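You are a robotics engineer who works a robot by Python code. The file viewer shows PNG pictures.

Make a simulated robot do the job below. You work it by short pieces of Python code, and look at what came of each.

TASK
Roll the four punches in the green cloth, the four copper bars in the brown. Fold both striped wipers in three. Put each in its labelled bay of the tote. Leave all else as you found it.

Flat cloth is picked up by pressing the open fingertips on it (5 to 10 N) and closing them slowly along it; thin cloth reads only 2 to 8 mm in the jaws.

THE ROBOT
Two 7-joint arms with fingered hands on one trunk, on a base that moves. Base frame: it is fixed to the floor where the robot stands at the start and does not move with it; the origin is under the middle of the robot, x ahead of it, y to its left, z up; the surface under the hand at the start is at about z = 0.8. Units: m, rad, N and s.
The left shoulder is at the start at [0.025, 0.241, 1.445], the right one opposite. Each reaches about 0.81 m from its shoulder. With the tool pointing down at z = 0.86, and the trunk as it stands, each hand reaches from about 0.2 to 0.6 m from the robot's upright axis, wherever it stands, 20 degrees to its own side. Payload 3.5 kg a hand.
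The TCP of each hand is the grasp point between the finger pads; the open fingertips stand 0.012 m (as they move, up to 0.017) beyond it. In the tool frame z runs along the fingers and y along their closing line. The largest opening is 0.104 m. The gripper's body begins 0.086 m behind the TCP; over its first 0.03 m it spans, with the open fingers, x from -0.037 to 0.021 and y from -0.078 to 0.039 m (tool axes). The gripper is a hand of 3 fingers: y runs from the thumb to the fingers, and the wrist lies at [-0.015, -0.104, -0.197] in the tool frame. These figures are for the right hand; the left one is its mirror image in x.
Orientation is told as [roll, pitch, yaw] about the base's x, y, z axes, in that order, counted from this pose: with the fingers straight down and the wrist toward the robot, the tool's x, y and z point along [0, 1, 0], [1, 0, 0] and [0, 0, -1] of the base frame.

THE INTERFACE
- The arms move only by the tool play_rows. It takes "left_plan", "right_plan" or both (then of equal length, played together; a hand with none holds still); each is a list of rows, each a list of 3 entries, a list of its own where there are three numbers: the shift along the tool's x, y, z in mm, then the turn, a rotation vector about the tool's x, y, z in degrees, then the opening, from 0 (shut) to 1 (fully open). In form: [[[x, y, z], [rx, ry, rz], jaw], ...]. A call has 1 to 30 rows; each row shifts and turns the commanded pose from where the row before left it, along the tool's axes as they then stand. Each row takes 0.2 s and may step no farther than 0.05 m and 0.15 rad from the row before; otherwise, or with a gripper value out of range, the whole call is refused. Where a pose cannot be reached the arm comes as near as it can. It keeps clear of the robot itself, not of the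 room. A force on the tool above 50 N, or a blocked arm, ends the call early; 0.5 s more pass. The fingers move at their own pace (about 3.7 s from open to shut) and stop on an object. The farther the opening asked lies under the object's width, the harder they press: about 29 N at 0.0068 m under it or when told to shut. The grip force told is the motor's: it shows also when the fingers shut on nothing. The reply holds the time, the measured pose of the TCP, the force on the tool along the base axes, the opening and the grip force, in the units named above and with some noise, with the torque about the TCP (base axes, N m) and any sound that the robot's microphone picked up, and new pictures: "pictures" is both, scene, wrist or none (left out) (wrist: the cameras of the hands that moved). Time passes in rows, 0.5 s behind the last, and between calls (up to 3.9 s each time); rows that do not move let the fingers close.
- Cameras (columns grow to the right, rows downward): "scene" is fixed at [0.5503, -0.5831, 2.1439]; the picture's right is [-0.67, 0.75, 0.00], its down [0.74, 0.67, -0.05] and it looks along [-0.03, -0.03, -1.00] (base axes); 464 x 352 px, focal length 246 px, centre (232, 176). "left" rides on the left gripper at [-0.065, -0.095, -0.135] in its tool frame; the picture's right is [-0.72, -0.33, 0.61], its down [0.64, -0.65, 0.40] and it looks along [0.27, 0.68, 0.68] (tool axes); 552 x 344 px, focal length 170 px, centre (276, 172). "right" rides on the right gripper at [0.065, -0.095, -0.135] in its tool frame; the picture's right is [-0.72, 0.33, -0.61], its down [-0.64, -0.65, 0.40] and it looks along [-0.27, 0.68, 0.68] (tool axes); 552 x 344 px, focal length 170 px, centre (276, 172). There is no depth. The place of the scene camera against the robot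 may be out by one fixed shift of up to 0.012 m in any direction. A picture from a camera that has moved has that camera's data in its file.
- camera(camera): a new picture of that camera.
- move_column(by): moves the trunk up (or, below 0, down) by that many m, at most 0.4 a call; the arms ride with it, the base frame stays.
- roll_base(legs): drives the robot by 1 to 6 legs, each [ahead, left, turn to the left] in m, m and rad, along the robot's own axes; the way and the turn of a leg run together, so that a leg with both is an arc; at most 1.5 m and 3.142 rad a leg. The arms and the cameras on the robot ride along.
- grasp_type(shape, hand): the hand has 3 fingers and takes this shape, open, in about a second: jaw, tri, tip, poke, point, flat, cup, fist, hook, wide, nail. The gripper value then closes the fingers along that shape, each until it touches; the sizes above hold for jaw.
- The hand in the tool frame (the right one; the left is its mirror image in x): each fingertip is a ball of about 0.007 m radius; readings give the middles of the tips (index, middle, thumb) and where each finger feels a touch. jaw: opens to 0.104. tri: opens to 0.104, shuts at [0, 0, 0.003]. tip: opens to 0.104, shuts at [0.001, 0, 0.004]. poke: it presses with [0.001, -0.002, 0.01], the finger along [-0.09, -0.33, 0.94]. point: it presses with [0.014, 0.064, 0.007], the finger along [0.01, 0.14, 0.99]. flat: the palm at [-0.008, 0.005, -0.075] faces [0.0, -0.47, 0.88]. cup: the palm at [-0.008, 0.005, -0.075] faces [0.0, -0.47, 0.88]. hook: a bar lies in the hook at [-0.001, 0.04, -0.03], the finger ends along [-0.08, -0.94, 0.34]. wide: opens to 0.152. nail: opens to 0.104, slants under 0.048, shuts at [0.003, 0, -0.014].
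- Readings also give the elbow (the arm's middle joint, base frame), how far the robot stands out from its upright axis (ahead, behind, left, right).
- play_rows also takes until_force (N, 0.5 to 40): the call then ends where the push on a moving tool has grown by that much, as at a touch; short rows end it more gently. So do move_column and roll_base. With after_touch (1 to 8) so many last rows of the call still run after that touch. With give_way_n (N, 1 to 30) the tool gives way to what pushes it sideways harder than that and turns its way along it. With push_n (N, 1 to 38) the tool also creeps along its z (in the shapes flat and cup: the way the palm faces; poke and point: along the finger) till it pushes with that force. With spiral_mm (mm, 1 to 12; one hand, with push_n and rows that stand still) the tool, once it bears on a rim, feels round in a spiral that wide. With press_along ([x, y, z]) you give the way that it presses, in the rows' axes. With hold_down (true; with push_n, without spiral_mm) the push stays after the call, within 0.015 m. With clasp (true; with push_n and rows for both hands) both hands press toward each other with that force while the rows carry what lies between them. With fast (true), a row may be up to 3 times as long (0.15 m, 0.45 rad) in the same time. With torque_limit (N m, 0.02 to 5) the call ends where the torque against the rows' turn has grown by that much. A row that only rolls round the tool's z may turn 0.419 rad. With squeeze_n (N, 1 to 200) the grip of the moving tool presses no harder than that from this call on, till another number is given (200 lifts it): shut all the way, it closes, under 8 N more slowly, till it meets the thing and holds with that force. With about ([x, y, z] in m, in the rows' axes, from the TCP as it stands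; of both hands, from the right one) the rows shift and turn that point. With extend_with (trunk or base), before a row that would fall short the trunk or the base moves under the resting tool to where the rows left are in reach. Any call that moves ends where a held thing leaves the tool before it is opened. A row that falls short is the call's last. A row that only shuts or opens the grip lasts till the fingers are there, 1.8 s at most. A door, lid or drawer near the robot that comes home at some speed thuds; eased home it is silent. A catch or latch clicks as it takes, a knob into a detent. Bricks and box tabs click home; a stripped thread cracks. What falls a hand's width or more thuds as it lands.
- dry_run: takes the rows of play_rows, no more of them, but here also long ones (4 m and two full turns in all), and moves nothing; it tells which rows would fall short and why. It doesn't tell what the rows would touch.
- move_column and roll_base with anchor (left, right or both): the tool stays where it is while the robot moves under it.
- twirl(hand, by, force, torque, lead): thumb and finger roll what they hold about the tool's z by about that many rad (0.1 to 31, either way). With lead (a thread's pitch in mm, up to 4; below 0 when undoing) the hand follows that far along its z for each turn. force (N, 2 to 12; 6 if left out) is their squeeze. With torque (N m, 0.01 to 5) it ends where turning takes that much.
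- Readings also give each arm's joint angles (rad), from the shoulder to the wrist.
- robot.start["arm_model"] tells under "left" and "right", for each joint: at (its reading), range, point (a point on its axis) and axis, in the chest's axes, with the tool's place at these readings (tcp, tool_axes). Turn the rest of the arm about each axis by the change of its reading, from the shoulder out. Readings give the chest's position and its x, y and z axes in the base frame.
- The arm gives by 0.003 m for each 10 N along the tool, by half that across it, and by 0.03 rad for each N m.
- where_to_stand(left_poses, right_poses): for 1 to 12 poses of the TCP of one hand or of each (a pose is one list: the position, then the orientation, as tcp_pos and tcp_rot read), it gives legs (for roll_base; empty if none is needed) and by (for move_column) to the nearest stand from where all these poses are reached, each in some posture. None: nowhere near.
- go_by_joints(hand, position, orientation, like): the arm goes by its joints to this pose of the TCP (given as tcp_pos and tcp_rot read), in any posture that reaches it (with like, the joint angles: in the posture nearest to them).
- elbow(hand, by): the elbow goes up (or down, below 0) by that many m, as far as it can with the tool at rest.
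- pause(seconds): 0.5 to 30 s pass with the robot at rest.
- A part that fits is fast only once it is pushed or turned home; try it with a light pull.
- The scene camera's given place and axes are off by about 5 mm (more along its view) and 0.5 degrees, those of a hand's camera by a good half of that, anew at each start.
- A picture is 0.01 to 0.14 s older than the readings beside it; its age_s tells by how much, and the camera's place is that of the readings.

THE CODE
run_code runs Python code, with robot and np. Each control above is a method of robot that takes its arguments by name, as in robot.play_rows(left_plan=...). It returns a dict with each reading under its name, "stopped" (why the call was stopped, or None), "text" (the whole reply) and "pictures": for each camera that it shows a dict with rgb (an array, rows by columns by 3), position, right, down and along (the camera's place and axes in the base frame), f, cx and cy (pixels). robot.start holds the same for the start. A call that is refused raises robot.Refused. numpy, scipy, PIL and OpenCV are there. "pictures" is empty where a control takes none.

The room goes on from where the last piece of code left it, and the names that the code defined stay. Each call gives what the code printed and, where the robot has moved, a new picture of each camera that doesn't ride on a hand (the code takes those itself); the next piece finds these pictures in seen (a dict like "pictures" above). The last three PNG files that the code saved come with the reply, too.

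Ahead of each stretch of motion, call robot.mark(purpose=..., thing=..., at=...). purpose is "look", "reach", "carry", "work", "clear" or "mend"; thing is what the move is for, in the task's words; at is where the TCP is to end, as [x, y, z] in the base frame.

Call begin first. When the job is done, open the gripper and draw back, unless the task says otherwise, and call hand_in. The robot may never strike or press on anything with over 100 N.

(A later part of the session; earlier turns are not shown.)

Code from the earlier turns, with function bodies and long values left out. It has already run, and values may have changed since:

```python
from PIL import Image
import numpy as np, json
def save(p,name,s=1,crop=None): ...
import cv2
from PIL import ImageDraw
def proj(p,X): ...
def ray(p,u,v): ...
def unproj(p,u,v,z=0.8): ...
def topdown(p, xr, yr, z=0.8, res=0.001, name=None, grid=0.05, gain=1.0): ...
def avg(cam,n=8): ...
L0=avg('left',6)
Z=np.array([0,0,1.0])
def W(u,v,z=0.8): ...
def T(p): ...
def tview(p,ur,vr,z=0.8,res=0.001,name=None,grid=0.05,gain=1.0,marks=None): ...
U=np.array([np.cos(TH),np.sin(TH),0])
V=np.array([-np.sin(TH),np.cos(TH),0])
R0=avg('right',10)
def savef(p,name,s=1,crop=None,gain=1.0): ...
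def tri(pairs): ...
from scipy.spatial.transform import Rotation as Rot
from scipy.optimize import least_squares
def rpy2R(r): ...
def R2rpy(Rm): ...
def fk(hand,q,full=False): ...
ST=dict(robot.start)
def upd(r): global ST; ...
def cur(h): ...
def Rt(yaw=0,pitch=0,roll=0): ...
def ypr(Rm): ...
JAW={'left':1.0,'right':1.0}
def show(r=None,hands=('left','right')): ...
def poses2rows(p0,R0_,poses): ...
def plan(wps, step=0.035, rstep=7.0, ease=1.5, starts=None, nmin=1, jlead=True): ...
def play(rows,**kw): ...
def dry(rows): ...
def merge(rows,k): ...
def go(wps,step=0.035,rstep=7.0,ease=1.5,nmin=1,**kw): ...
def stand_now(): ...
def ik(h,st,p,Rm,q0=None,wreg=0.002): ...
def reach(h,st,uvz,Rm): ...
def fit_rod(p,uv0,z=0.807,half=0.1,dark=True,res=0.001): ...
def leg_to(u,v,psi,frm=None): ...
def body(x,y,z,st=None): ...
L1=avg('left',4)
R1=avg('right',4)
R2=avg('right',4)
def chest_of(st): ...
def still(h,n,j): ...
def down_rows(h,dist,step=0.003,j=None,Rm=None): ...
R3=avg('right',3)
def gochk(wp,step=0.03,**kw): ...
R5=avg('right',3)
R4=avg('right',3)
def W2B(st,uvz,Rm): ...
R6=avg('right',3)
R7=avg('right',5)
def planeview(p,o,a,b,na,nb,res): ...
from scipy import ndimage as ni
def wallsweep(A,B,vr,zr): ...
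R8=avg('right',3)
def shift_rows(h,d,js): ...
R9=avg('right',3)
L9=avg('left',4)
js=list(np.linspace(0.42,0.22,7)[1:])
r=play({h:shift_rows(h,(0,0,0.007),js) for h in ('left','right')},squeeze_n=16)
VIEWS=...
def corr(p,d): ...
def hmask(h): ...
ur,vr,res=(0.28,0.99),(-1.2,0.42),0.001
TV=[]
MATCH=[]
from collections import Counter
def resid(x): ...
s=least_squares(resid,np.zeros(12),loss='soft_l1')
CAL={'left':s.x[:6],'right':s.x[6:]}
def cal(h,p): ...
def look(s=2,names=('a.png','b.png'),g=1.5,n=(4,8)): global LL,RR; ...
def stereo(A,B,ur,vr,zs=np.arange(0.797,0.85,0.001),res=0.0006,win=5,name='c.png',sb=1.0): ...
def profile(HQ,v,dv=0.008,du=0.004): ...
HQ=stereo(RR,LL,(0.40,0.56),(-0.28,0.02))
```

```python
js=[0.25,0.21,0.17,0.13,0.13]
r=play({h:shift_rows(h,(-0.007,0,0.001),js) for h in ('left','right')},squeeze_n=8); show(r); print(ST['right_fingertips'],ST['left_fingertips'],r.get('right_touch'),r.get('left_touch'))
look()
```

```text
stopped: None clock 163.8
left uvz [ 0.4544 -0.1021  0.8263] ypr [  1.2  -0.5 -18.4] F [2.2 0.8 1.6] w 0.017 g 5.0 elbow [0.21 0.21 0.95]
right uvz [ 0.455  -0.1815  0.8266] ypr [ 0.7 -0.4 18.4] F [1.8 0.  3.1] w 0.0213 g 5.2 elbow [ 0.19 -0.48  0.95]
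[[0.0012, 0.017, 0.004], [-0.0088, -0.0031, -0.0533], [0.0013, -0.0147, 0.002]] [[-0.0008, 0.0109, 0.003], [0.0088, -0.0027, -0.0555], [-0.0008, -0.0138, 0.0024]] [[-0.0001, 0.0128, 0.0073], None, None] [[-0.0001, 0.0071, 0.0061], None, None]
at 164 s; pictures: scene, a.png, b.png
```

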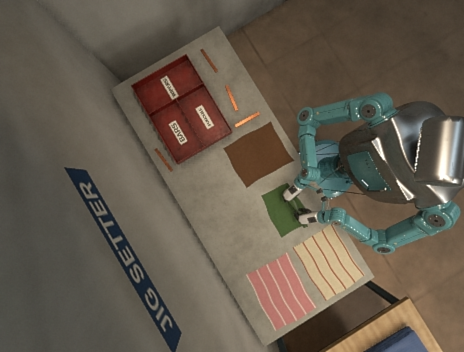

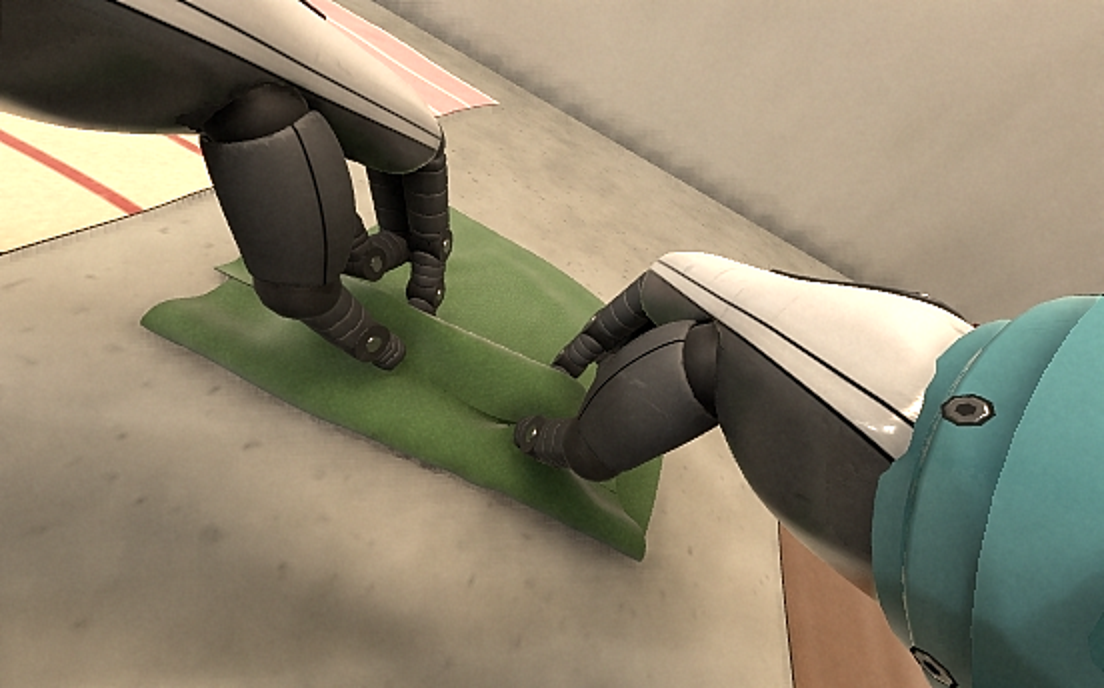

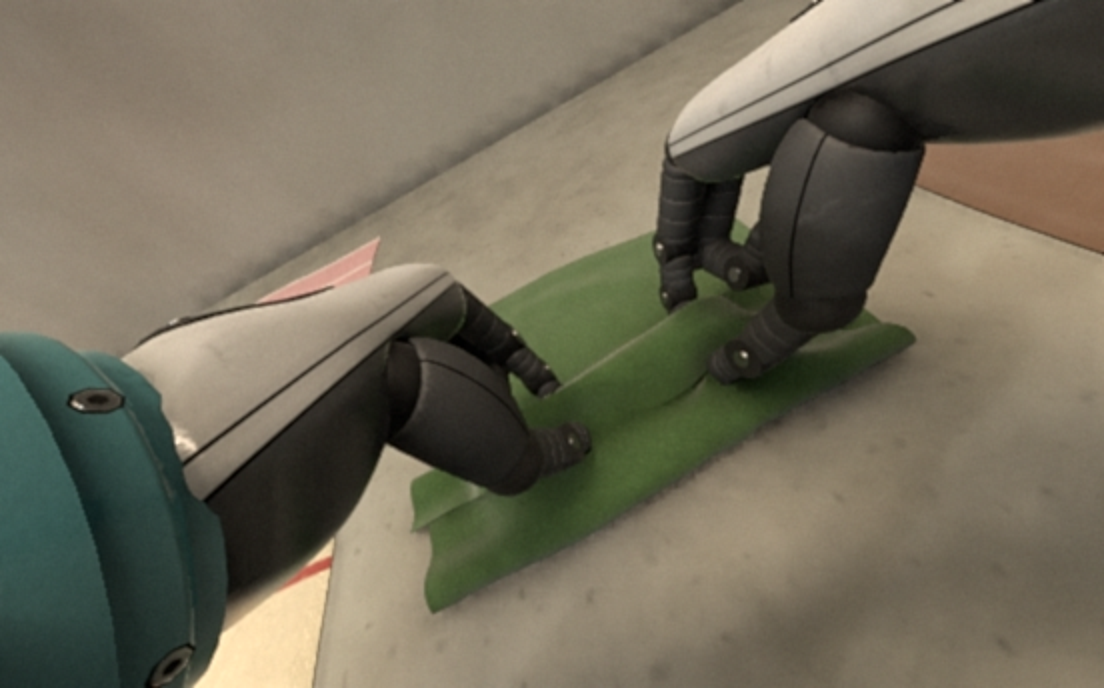

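```python
robot.mark(purpose='clear',thing='covered punches',at=list(W(0.50,-0.215,0.86)))
r=gochk({'right':[((0.456,-0.182,0.831),None,0.27),((0.46,-0.186,0.85),Rt(1,0,14),0.36),((0.49,-0.22,0.865),Rt(3,0,3),0.5)],'left':[((0.455,-0.102,0.831),None,0.24),((0.46,-0.096,0.85),Rt(0,0,-14),0.36),((0.49,-0.045,0.865),Rt(-3,0,-3),0.5)]},step=0.01,rstep=3); show(r)
look()
HQ=stereo(RR,LL,(0.38,0.56),(-0.28,0.02)); profile(HQ,-0.14); profile(HQ,-0.11)
```

```text
stopped: None clock 166.4
left uvz [ 0.49   -0.045   0.8645] ypr [-3.1  0.3 -2.9] F [-0.8 -0.2 -0.7] w 0.0513 g 0.0 elbow [0.25 0.22 0.98]
right uvz [ 0.4898 -0.2196  0.8634] ypr [2.9 0.2 2.9] F [0.3 1.  0.6] w 0.0513 g 0.0 elbow [ 0.24 -0.47  0.98]
-0.14 0.384:3 0.388:5 0.392:10 0.396:10 0.400:35 0.404:28 0.408:25 0.412:23 0.416:5 0.420:3 0.424:49 0.428:47 0.432:35 0.436:27 0.440:15 0.444:16 0.448:19 0.452:21 0.456:31 0.460:23 0.464:21 0.468:20 0.472:20 0.476:19 0.480:17 0.484:12 0.488:7 0.492:-1 0.496:-2 0.500:-2 0.504:-3 0.508:-3 0.512:0 0.516:-1 0.520:-3 0.524:-3 0.528:-2 0.532:-2 0.536:-2 0.540:49 0.544:49 0.548:49 0.552:49 0.556:40 0.560:40
-0.11 0.384:-2 0.388:-2 0.392:-2 0.396:19 0.400:18 0.404:14 0.408:15 0.412:14 0.416:3 0.420:16 0.424:16 0.428:49 0.432:32 0.436:14 0.440:14 0.444:15 0.448:48 0.452:39 0.456:31 0.460:26 0.464:22 0.468:20 0.472:18 0.476:16 0.480:14 0.484:9 0.488:2 0.492:-3 0.496:7 0.500:-2 0.504:-3 0.508:-3 0.512:-2 0.516:-2 0.520:-3 0.524:-3 0.528:-3 0.532:-3 0.536:44 0.540:42 0.544:47 0.548:44 0.552:40 0.556:40 0.560:39
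at 166 s; pictures: scene, a.png, b.png, c.png
```

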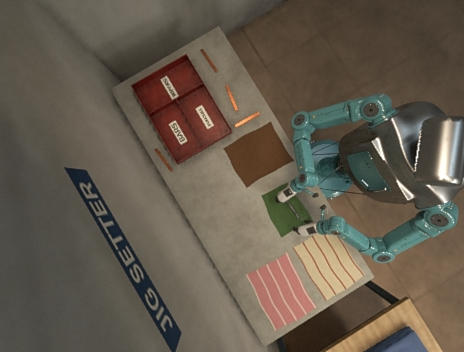

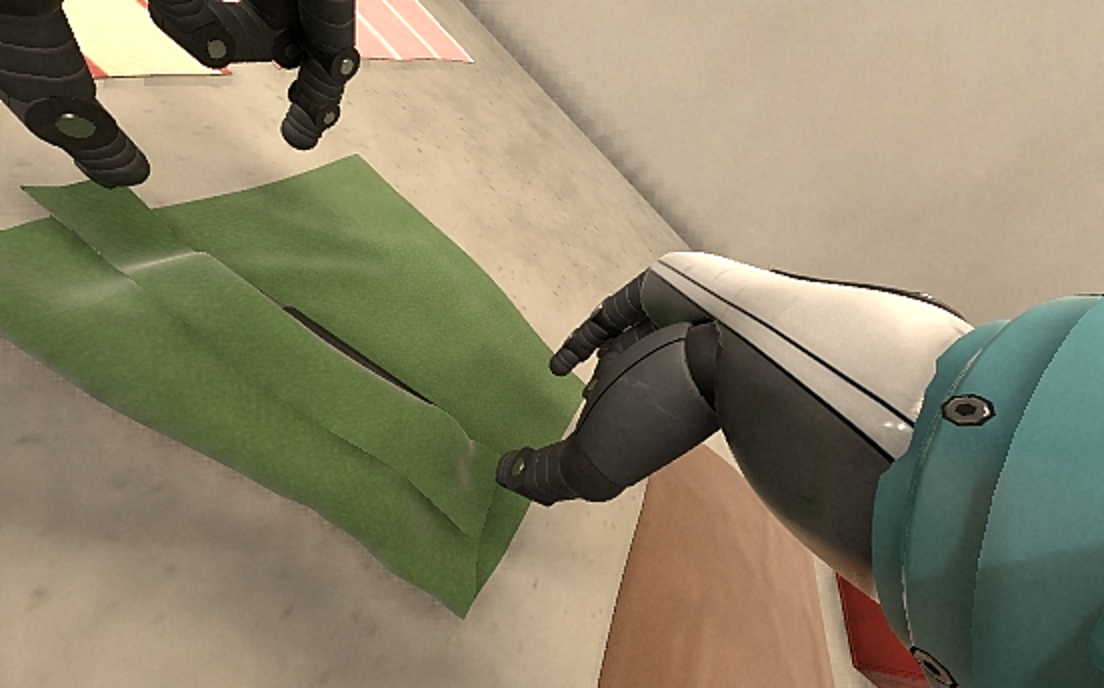

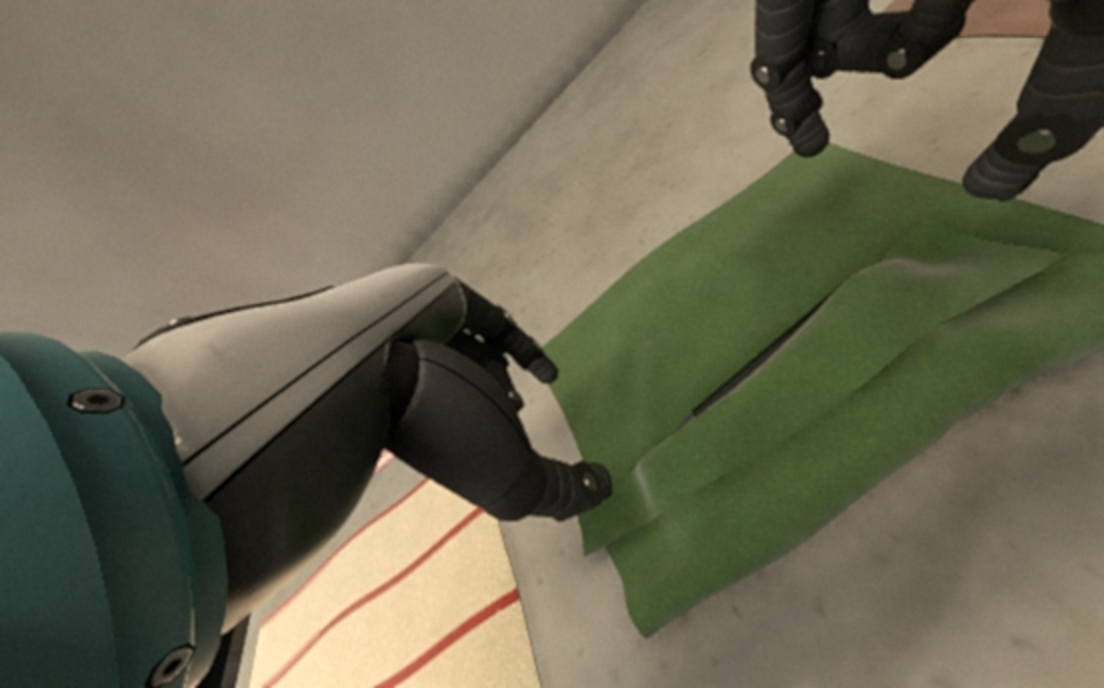

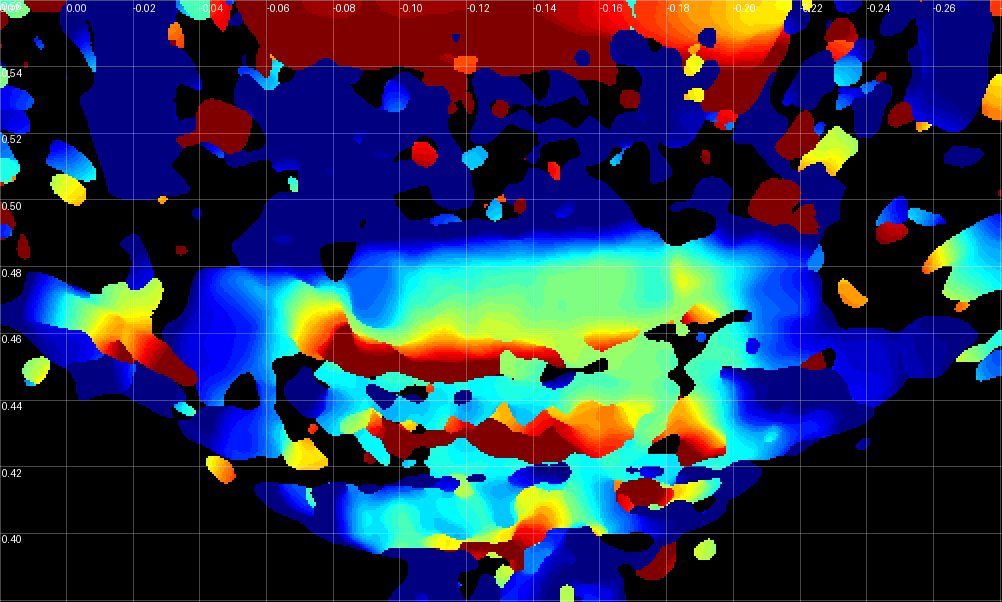

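```python
tview(RR,(0.38,0.66),(-0.30,0.03),z=0.812,res=0.0004,name='a.png',gain=1.7,grid=0.02)
tview(LL,(0.38,0.66),(-0.30,0.03),z=0.812,res=0.0004,name='b.png',gain=1.9,grid=0.02)
S4=avg('scene',8); tview(S4,(0.38,0.66),(-0.30,0.03),z=0.812,res=0.0005,name='c.png',gain=1.9,grid=0.02)
```

```text
at 166 s; pictures: a.png, b.png, c.png
```

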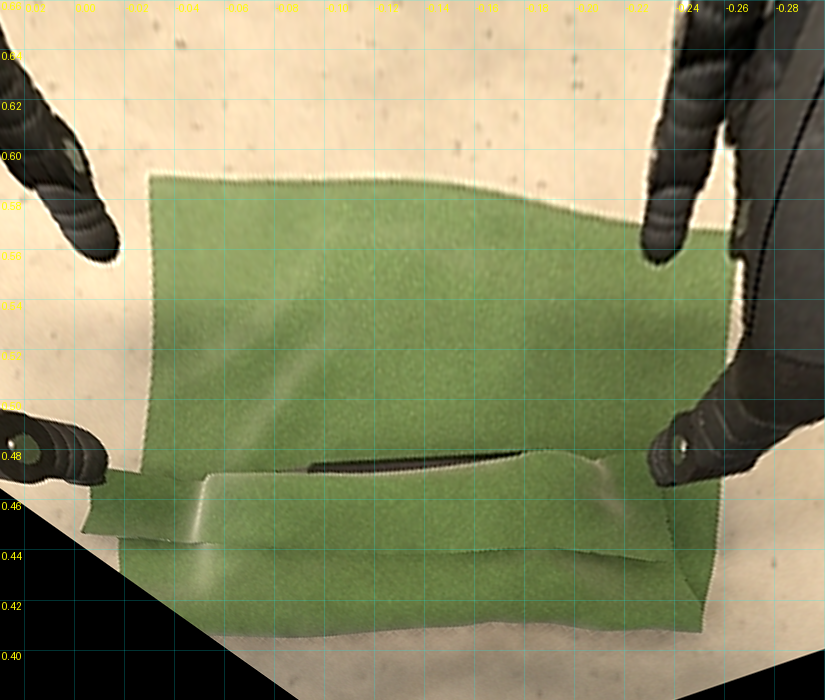

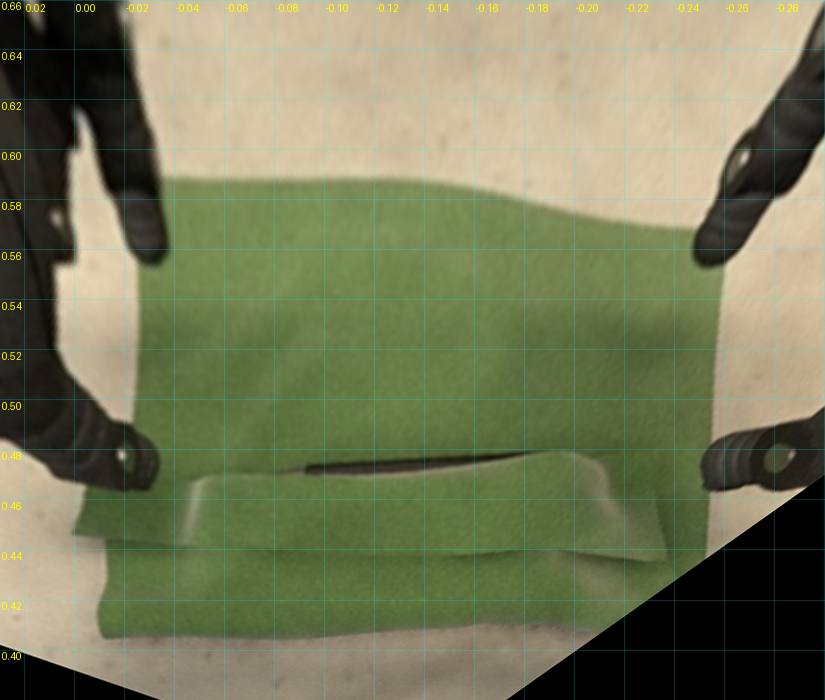

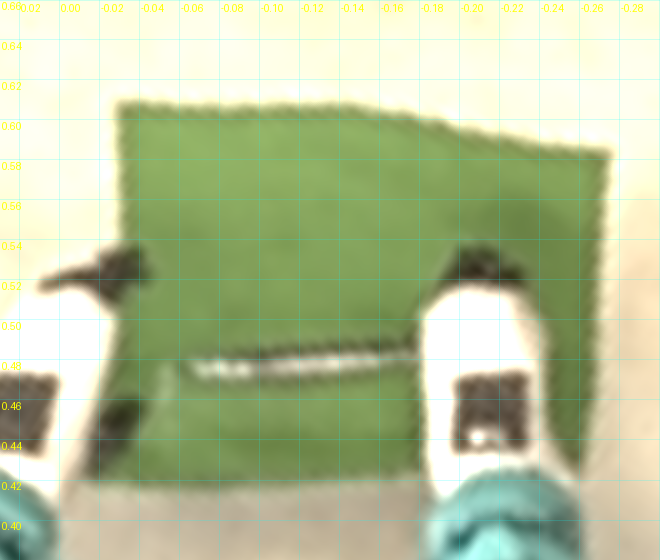

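```python
def tipspose(th,ix,v,yaw=0,roll=0,dj=0.0):
    th=np.array(th);ix=np.array(ix); d=ix-th; Rm=Rt(yaw,-np.degrees(np.arctan2(d[1],d[0])),roll); m=(th+ix)/2
    p=W(m[0],v,m[1])-0.0035*Rm[:,2]; return (tuple(T(p)),Rm,max(0,(np.linalg.norm(d)-0.0145+dj)/0.104))
robot.mark(purpose='mend',thing='gather the punches under the flap',at=list(W(0.445,-0.182,0.813)))
VV={'left':-0.104,'right':-0.182}; RO={'left':-18,'right':18}; UF={'left':0.477,'right':0.479}
wp={h:[((0.455,VV[h]+(0.012 if h=='left' else -0.012),0.845),Rt(1,0,RO[h]*0.8),0.72),tipspose((UF[h]-0.080,0.8095),(UF[h]+0.011,0.8105),VV[h],1,RO[h])] for h in VV}
r=gochk(wp,step=0.010,rstep=4); show(r); print(r.get('right_touch'),r.get('left_touch'))
wp={h:[tipspose((UF[h]-0.0625,0.8093),(UF[h]+0.0035,0.8100),VV[h],1,RO[h],dj=-0.006)] for h in VV}
r=gochk(wp,nmin=7,ease=0,squeeze_n=8); show(r); print(ST['right_fingertips'],ST['left_fingertips'],r.get('right_touch'),r.get('left_touch'))
look()
```

```text
stopped: None clock 169.1
left uvz [ 0.4427 -0.1033  0.8128] ypr [  1.1  -0.8 -17.9] F [ 0.1  0.1 -0.7] w 0.0775 g 0.1 elbow [0.2  0.21 0.94]
right uvz [ 0.4447 -0.1832  0.8134] ypr [ 1.2 -0.7 18.1] F [ 0.4 -0.8  1.4] w 0.0775 g 0.1 elbow [ 0.18 -0.49  0.94]
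None None
stopped: None clock 172.8
left uvz [ 0.4471 -0.103   0.8131] ypr [  1.1  -0.6 -17.8] F [-0.9 -0.5 -0.9] w 0.0521 g 7.7 elbow [0.2  0.21 0.94]
right uvz [ 0.4495 -0.1832  0.813 ] ypr [ 1.2 -0.7 18.1] F [-0.4 -0.4  0.5] w 0.0516 g 8.1 elbow [ 0.18 -0.48  0.94]
[[0.0007, 0.031, 0.0041], [-0.0073, -0.0046, -0.0558], [0.0006, -0.0365, 0.0037]] [[0.0001, 0.033, 0.0047], [0.0089, -0.0043, -0.0551], [0.0004, -0.0352, 0.0035]] [[0.0003, 0.0271, 0.0034], None, None] [[-0.0001, 0.0289, 0.0039], None, [0.0021, -0.0307, 0.0056]]
at 174 s; pictures: scene, a.png, b.png
```

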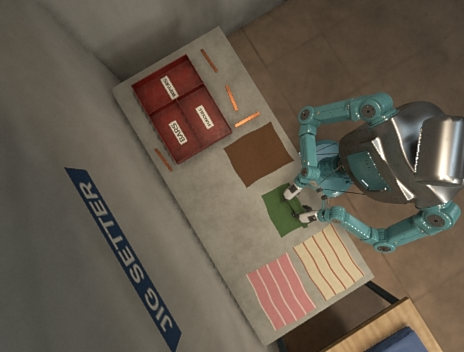

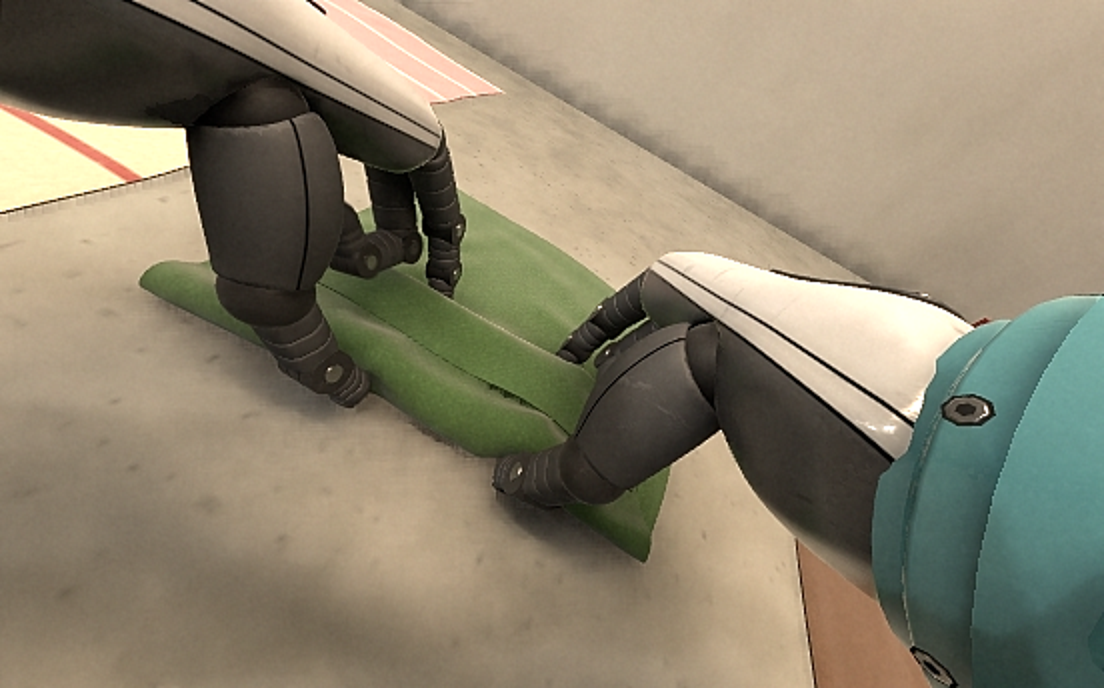

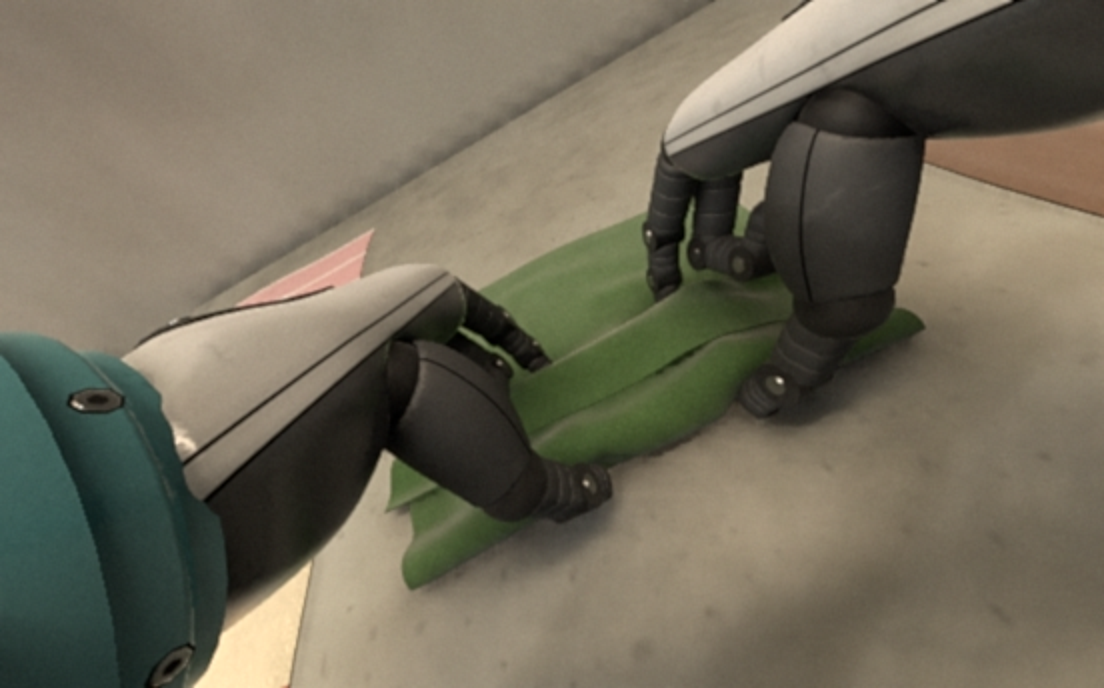

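```python
robot.mark(purpose='work',thing='gather the punches under the flap',at=list(W(0.435,-0.182,0.819)))
TB={'left':0.4125,'right':0.414}; IX={'left':0.480,'right':0.4815}
sched=[(-0.0015,0.0035,-0.004),(-0.0035,0.007,-0.004),(-0.0055,0.010,-0.004),(-0.008,0.0125,-0.004),(-0.012,0.0135,-0.003)]
rows={}
for h in VV:
    po=[]
    for du,dz,dj in sched:
        a=tipspose((TB[h],0.8090),(IX[h]+du,0.8097+dz),VV[h],1,RO[h],dj); po.append((W(*a[0]),a[1],a[2]))
    po.append(po[-1]); rows[h]=poses2rows(*cur(h),po)
print(dry(rows)['text'].split('\n')[0],[r_[2] for r_ in rows['left']])
r=play(rows,squeeze_n=8); show(r); print(ST['right_fingertips'],ST['left_fingertips'],r.get('right_touch'),r.get('left_touch'))
def tips(h,r=None):
    p,Rm=cur(h); f=ST[h+'_fingertips']; o=[np.round(T(p+Rm@np.array(x)),4) for x in f]
    t=(r or {}).get(h+'_touch') or []
    print(h,'index',o[0],'thumb',o[2],'touch',[None if x is None else np.round(T(p+Rm@np.array(x)),4) for x in t])
tips('left',r);tips('right',r)
look()
```

```text
every row is in reach [0.45801443599877506, 0.4419378742356413, 0.42708203854505683, 0.4081405383154886, 0.3825748297361744, 0.3825748297361744]
stopped: None clock 176.0
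left uvz [ 0.4402 -0.103   0.8192] ypr [  1.  -14.3 -18.6] F [-0.3 -1.4 -1. ] w 0.0316 g 0.8 elbow [0.17 0.22 0.93]
right uvz [ 0.441  -0.1833  0.8192] ypr [  0.7 -14.1  17.8] F [ 0.  -0.1  2.9] w 0.0305 g 0.6 elbow [ 0.15 -0.49  0.93]
[[0.0007, 0.0213, 0.0035], [-0.0091, -0.0043, -0.051], [0.0006, -0.0252, 0.0029]] [[-0.001, 0.0225, 0.0043], [0.0079, -0.004, -0.0518], [-0.0001, -0.0241, 0.0028]] [[-0.0019, 0.0197, 0.0108], None, None] [[0.0034, 0.0221, 0.0097], None, None]
left index [ 0.4629 -0.105   0.8211] thumb [ 0.4175 -0.1044  0.8107] touch [array([ 0.4641, -0.1025,  0.8147]), None, None]
right index [ 0.4624 -0.1813  0.8214] thumb [ 0.4172 -0.1822  0.8106] touch [array([ 0.4627, -0.1816,  0.8135]), None, None]
at 176 s; pictures: scene, a.png, b.png
```

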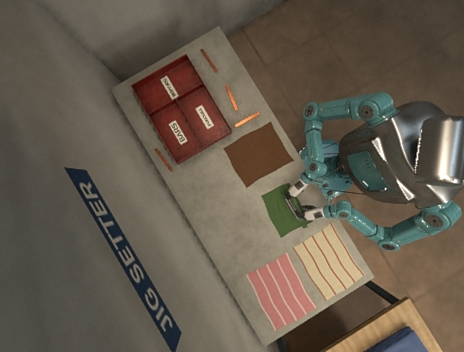

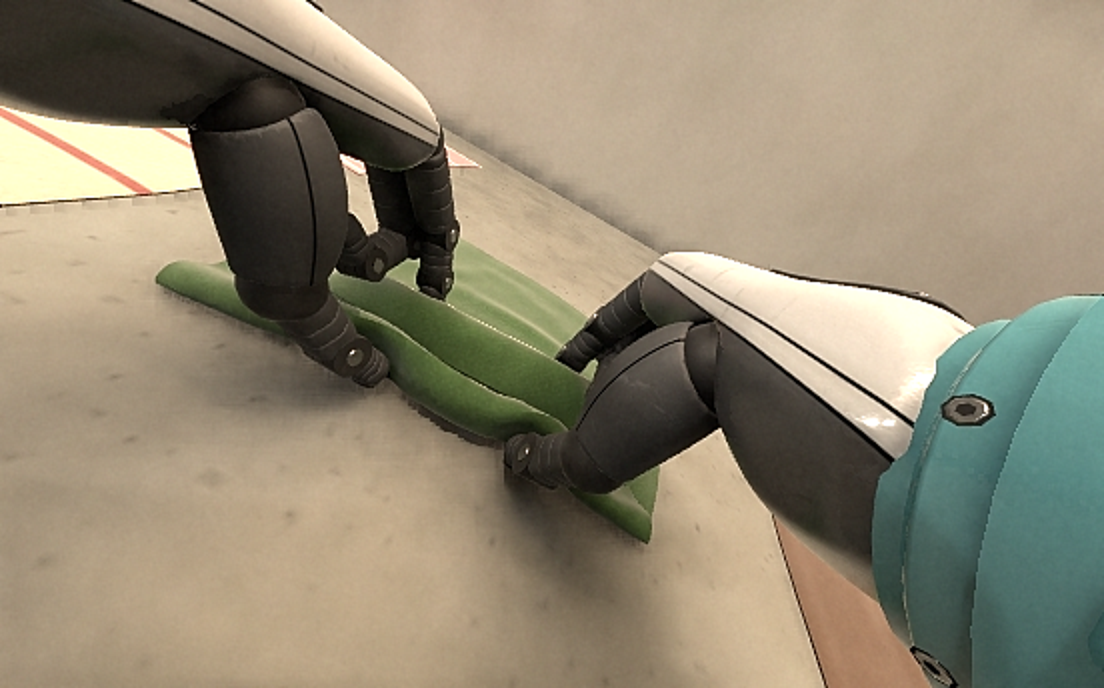

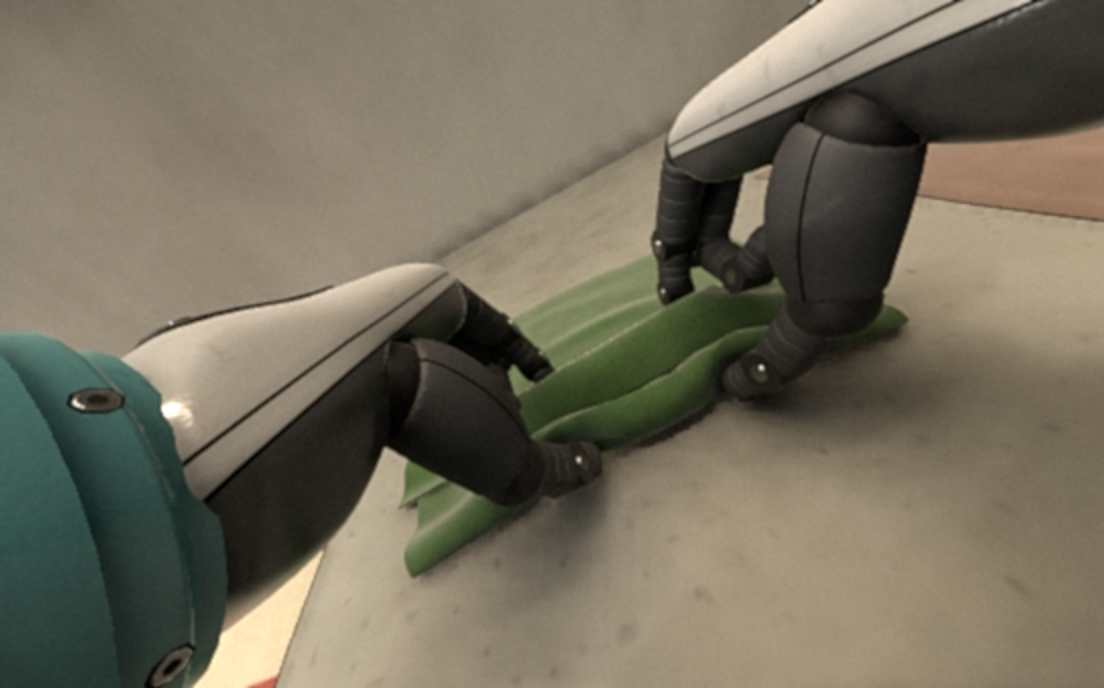

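```python
robot.mark(purpose='work',thing='smooth the flap over the punches',at=list(W(0.42,-0.182,0.835)))
def ixpose(u,z,v,pitch,roll,j,yaw=1):
    Rm=Rt(yaw,pitch,roll); p=W(u,v,z)-Rm@np.array([0,0.0072+j*0.052,0.0038]); return (tuple(T(p)),Rm,j)
wp={h:[ixpose(0.464,0.836,VV[h],-10,RO[h],0.34),ixpose(0.446,0.842,VV[h],12,RO[h],0.30)] for h in VV}
r=gochk(wp,step=0.008,rstep=4); show(r); tips('left',r);tips('right',r)
look(names=None)
tview(RR,(0.38,0.54),(-0.28,0.02),z=0.815,res=0.0003,name='a.png',gain=1.7,grid=0.02)
tview(LL,(0.38,0.54),(-0.28,0.02),z=0.815,res=0.0003,name='b.png',gain=1.9,grid=0.02)
savef(RR,'c.png',2,None,1.5)
```

```text
stopped: None clock 179.2
left uvz [ 0.4244 -0.1037  0.8497] ypr [  0.9  12.2 -17.9] F [ 0.2  0.1 -0.6] w 0.0316 g 0.0 elbow [0.22 0.19 0.95]
right uvz [ 0.4242 -0.183   0.8497] ypr [ 1.3 11.9 17.8] F [0.1 0.8 0.4] w 0.0332 g 0.1 elbow [ 0.21 -0.47  0.96]
left index [ 0.4463 -0.1043  0.8411] thumb [ 0.4004 -0.105   0.8522] touch []
right index [ 0.4443 -0.1811  0.8414] thumb [ 0.3999 -0.1825  0.8521] touch []
at 179 s; pictures: scene, a.png, b.png, c.png
```

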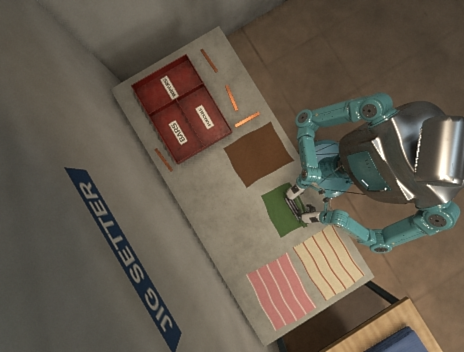

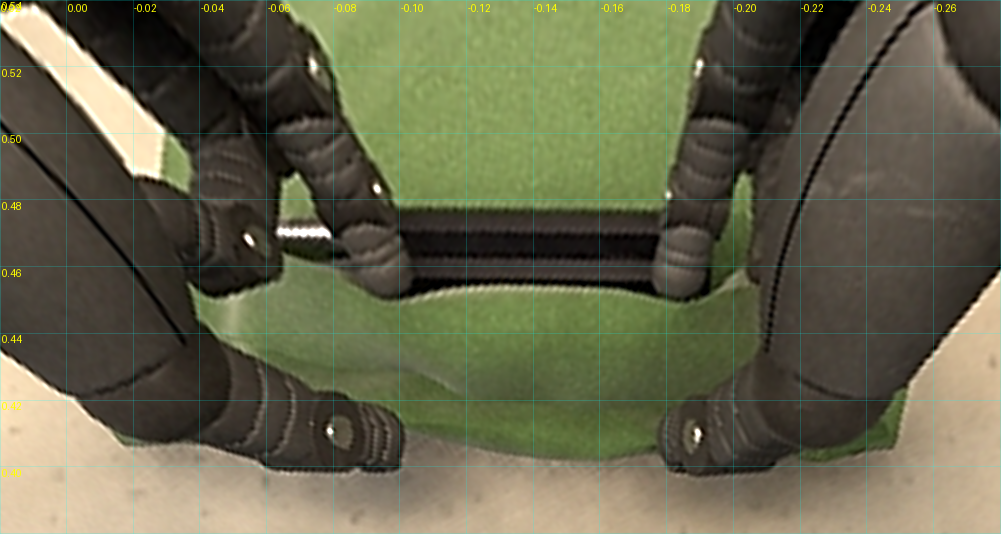

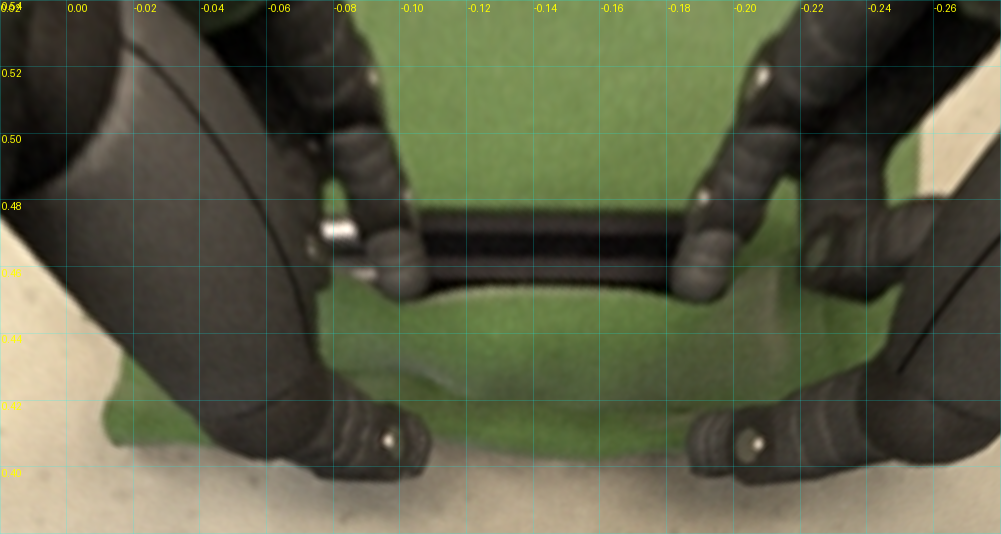

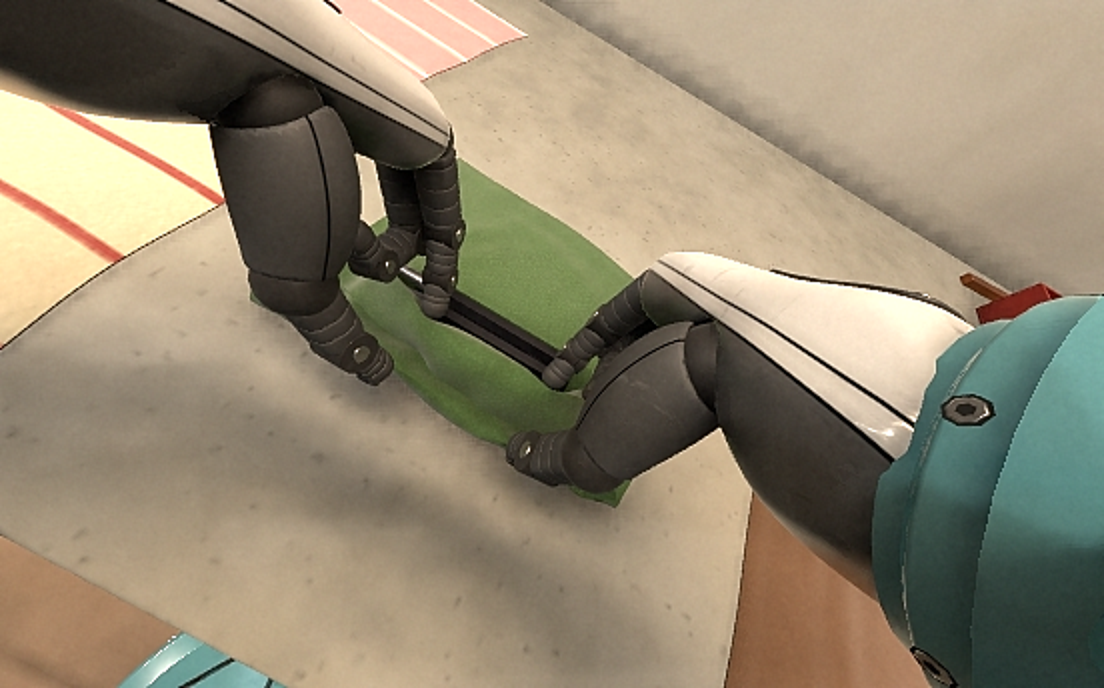

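```python
wp={h:[ixpose(0.4305,0.830,VV[h],14,RO[h],0.30),ixpose(0.4295,0.8215,VV[h],14,RO[h],0.30)] for h in VV}
r=gochk(wp,step=0.005,rstep=4); show(r); tips('left',r);tips('right',r)
wp={h:[ixpose(0.468,0.8215,VV[h],14,RO[h],0.30)] for h in VV}
r=gochk(wp,step=0.005,rstep=4); show(r); tips('left',r);tips('right',r)
look(names=None)
tview(RR,(0.38,0.62),(-0.28,0.02),z=0.815,res=0.0003,name='a.png',gain=1.7,grid=0.02)
savef(RR,'c.png',2,None,1.5)
```

```text
stopped: None clock 181.2
left uvz [ 0.4087 -0.1029  0.8316] ypr [  0.9  13.6 -18.1] F [-0.3  0.2  1.1] w 0.0311 g 0.0 elbow [0.21 0.2  0.94]
right uvz [ 0.4082 -0.1838  0.831 ] ypr [ 1.  14.1 18.4] F [0.1 0.7 0.6] w 0.0332 g 0.0 elbow [ 0.2  -0.48  0.95]
left index [ 0.4293 -0.1042  0.8227] thumb [ 0.3847 -0.1042  0.8347] touch []
right index [ 0.4281 -0.182   0.8219] thumb [ 0.3841 -0.1831  0.8344] touch [array([ 0.4286, -0.1855,  0.8149]), None, None]
stopped: None clock 183.7
left uvz [ 0.4466 -0.1035  0.8294] ypr [  1.5  14.  -17.9] F [-1.2  0.2  0.3] w 0.0316 g 0.0 elbow [0.23 0.19 0.96]
right uvz [ 0.4461 -0.183   0.8313] ypr [ 0.7 14.  17.5] F [-1.1  0.7  0.6] w 0.0329 g 0.0 elbow [ 0.22 -0.47  0.96]
left index [ 0.4675 -0.1044  0.8201] thumb [ 0.4226 -0.1051  0.8327] touch []
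right index [ 0.466  -0.1814  0.8222] thumb [ 0.422  -0.1823  0.8346] touch [array([ 0.4667, -0.1842,  0.8142]), None, None]
at 184 s; pictures: scene, a.png, c.png
```

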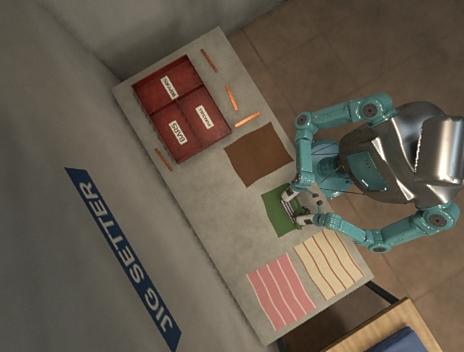

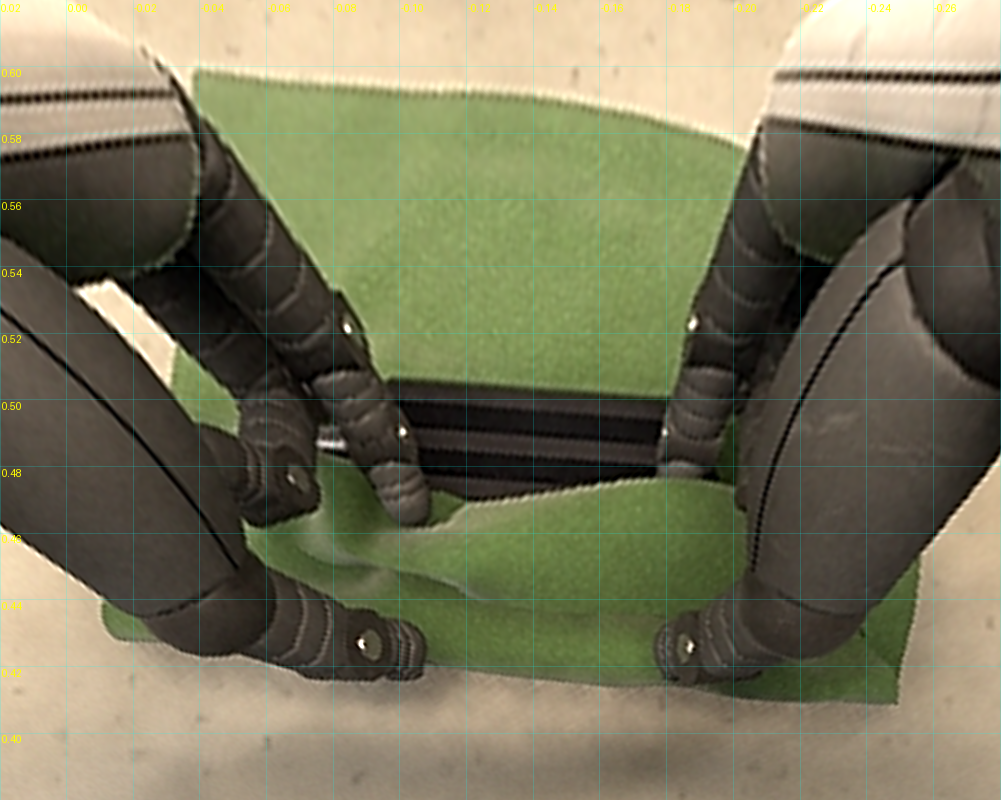

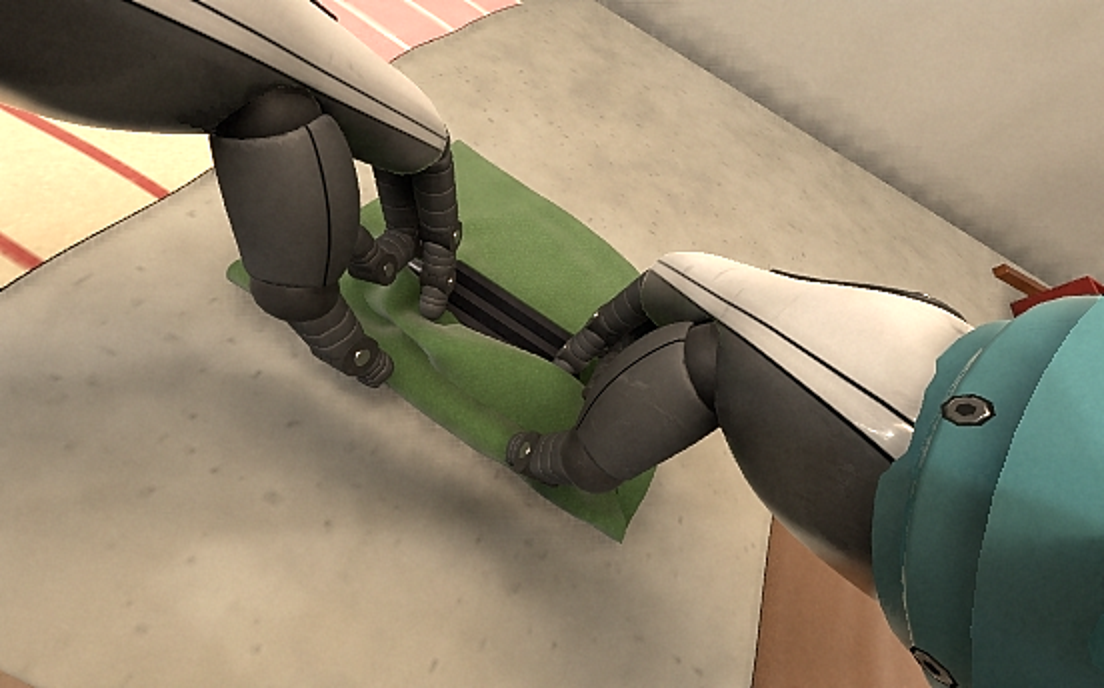

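```python
def Rv(tilt,yaw,pitch=0,roll=0): return Rot.from_rotvec(V*np.radians(tilt)).as_matrix()@Rt(yaw,pitch,roll)
robot.mark(purpose='reach',thing='far corners of the green cloth',at=list(W(0.565,-0.225,0.813)))
r=gochk({'right':[((0.448,-0.186,0.85),Rt(3,12,16),0.35),((0.52,-0.245,0.875),Rt(45,0,0),0.6)],'left':[((0.448,-0.10,0.85),Rt(-1,12,-16),0.35),((0.53,-0.045,0.875),Rt(-45,0,0),0.6)]},step=0.02,rstep=6); show(r)
for h in ('right','left'):
    r=upd(robot.grasp_type(shape='jaw',hand=h)); JAW[h]=1.0
look(names=None)
tview(RR,(0.38,0.66),(-0.31,0.03),z=0.802,res=0.0004,name='a.png',gain=1.7,grid=0.02)
tview(LL,(0.38,0.66),(-0.31,0.03),z=0.802,res=0.0004,name='b.png',gain=1.9,grid=0.02)
S4=avg('scene',8); tview(S4,(0.38,0.66),(-0.31,0.03),z=0.802,res=0.0005,name='c.png',gain=1.6,grid=0.02)
```

```text
stopped: None clock 186.3
left uvz [ 0.5299 -0.0454  0.8744] ypr [-45.4   0.2  -0.2] F [-1.1  0.1 -1. ] w 0.0605 g 0.0 elbow [0.27 0.23 1.02]
right uvz [ 0.5208 -0.2457  0.8738] ypr [45.  -0.1  0.1] F [-0.4  0.7  0. ] w 0.0602 g 0.0 elbow [ 0.25 -0.52  1.02]
at 188 s; pictures: scene, a.png, b.png, c.png
```

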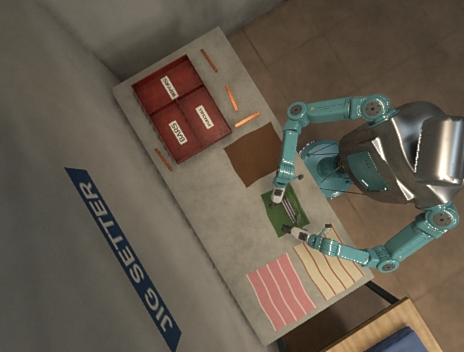

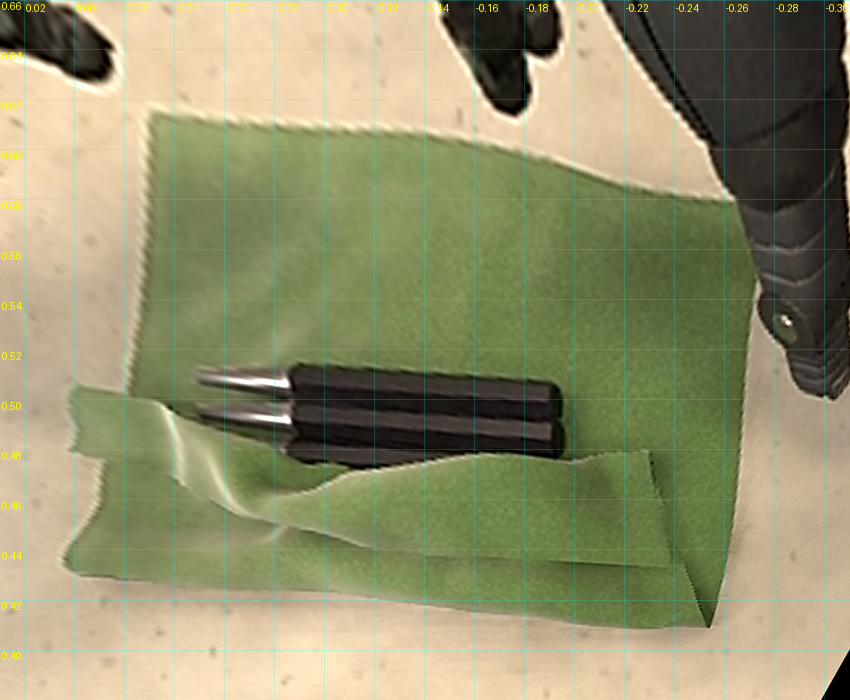

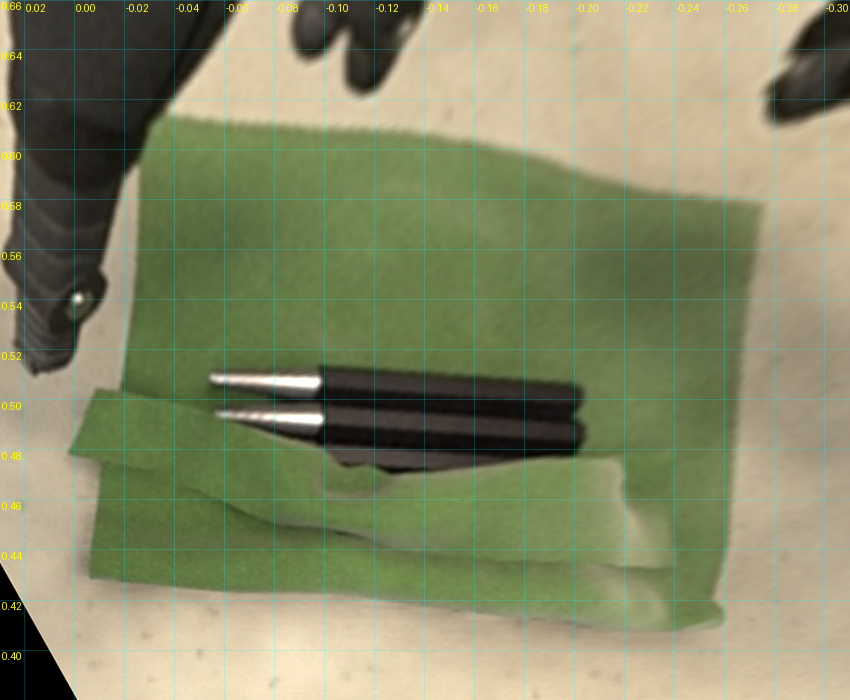

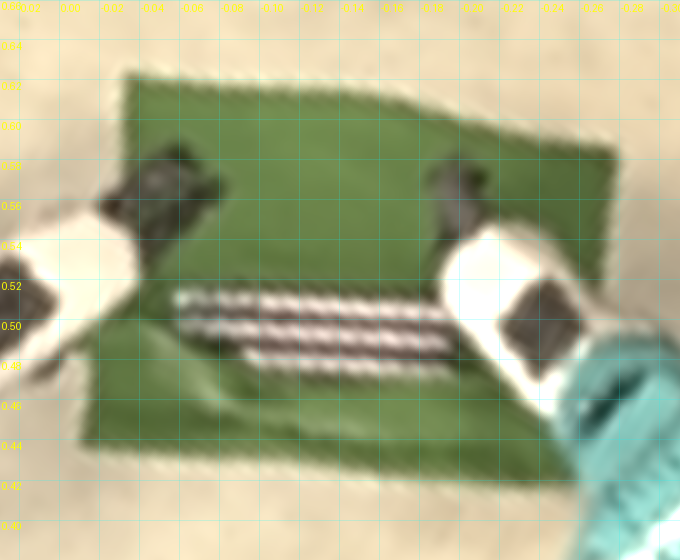

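```python
RR=cal('right',avg('right',10)); LL=cal('left',avg('left',16))
savef(RR,'a.png',2,None,1.6); savef(LL,'b.png',2,None,1.8)
uv=proj(RR,W(0.46,-0.09,0.82))[0]; savef(RR,'c.png',7,(int(uv[0]-80),int(uv[1]-60),int(uv[0]+90),int(uv[1]+70)),2.0); print(uv,T(RR['position']),T(LL['position']))
```

```text
[175.54972712 100.62011553] [ 0.40910396 -0.26868609  1.00362346] [ 0.41940685 -0.02493358  1.00660259]
at 188 s; pictures: a.png, b.png, c.png
```

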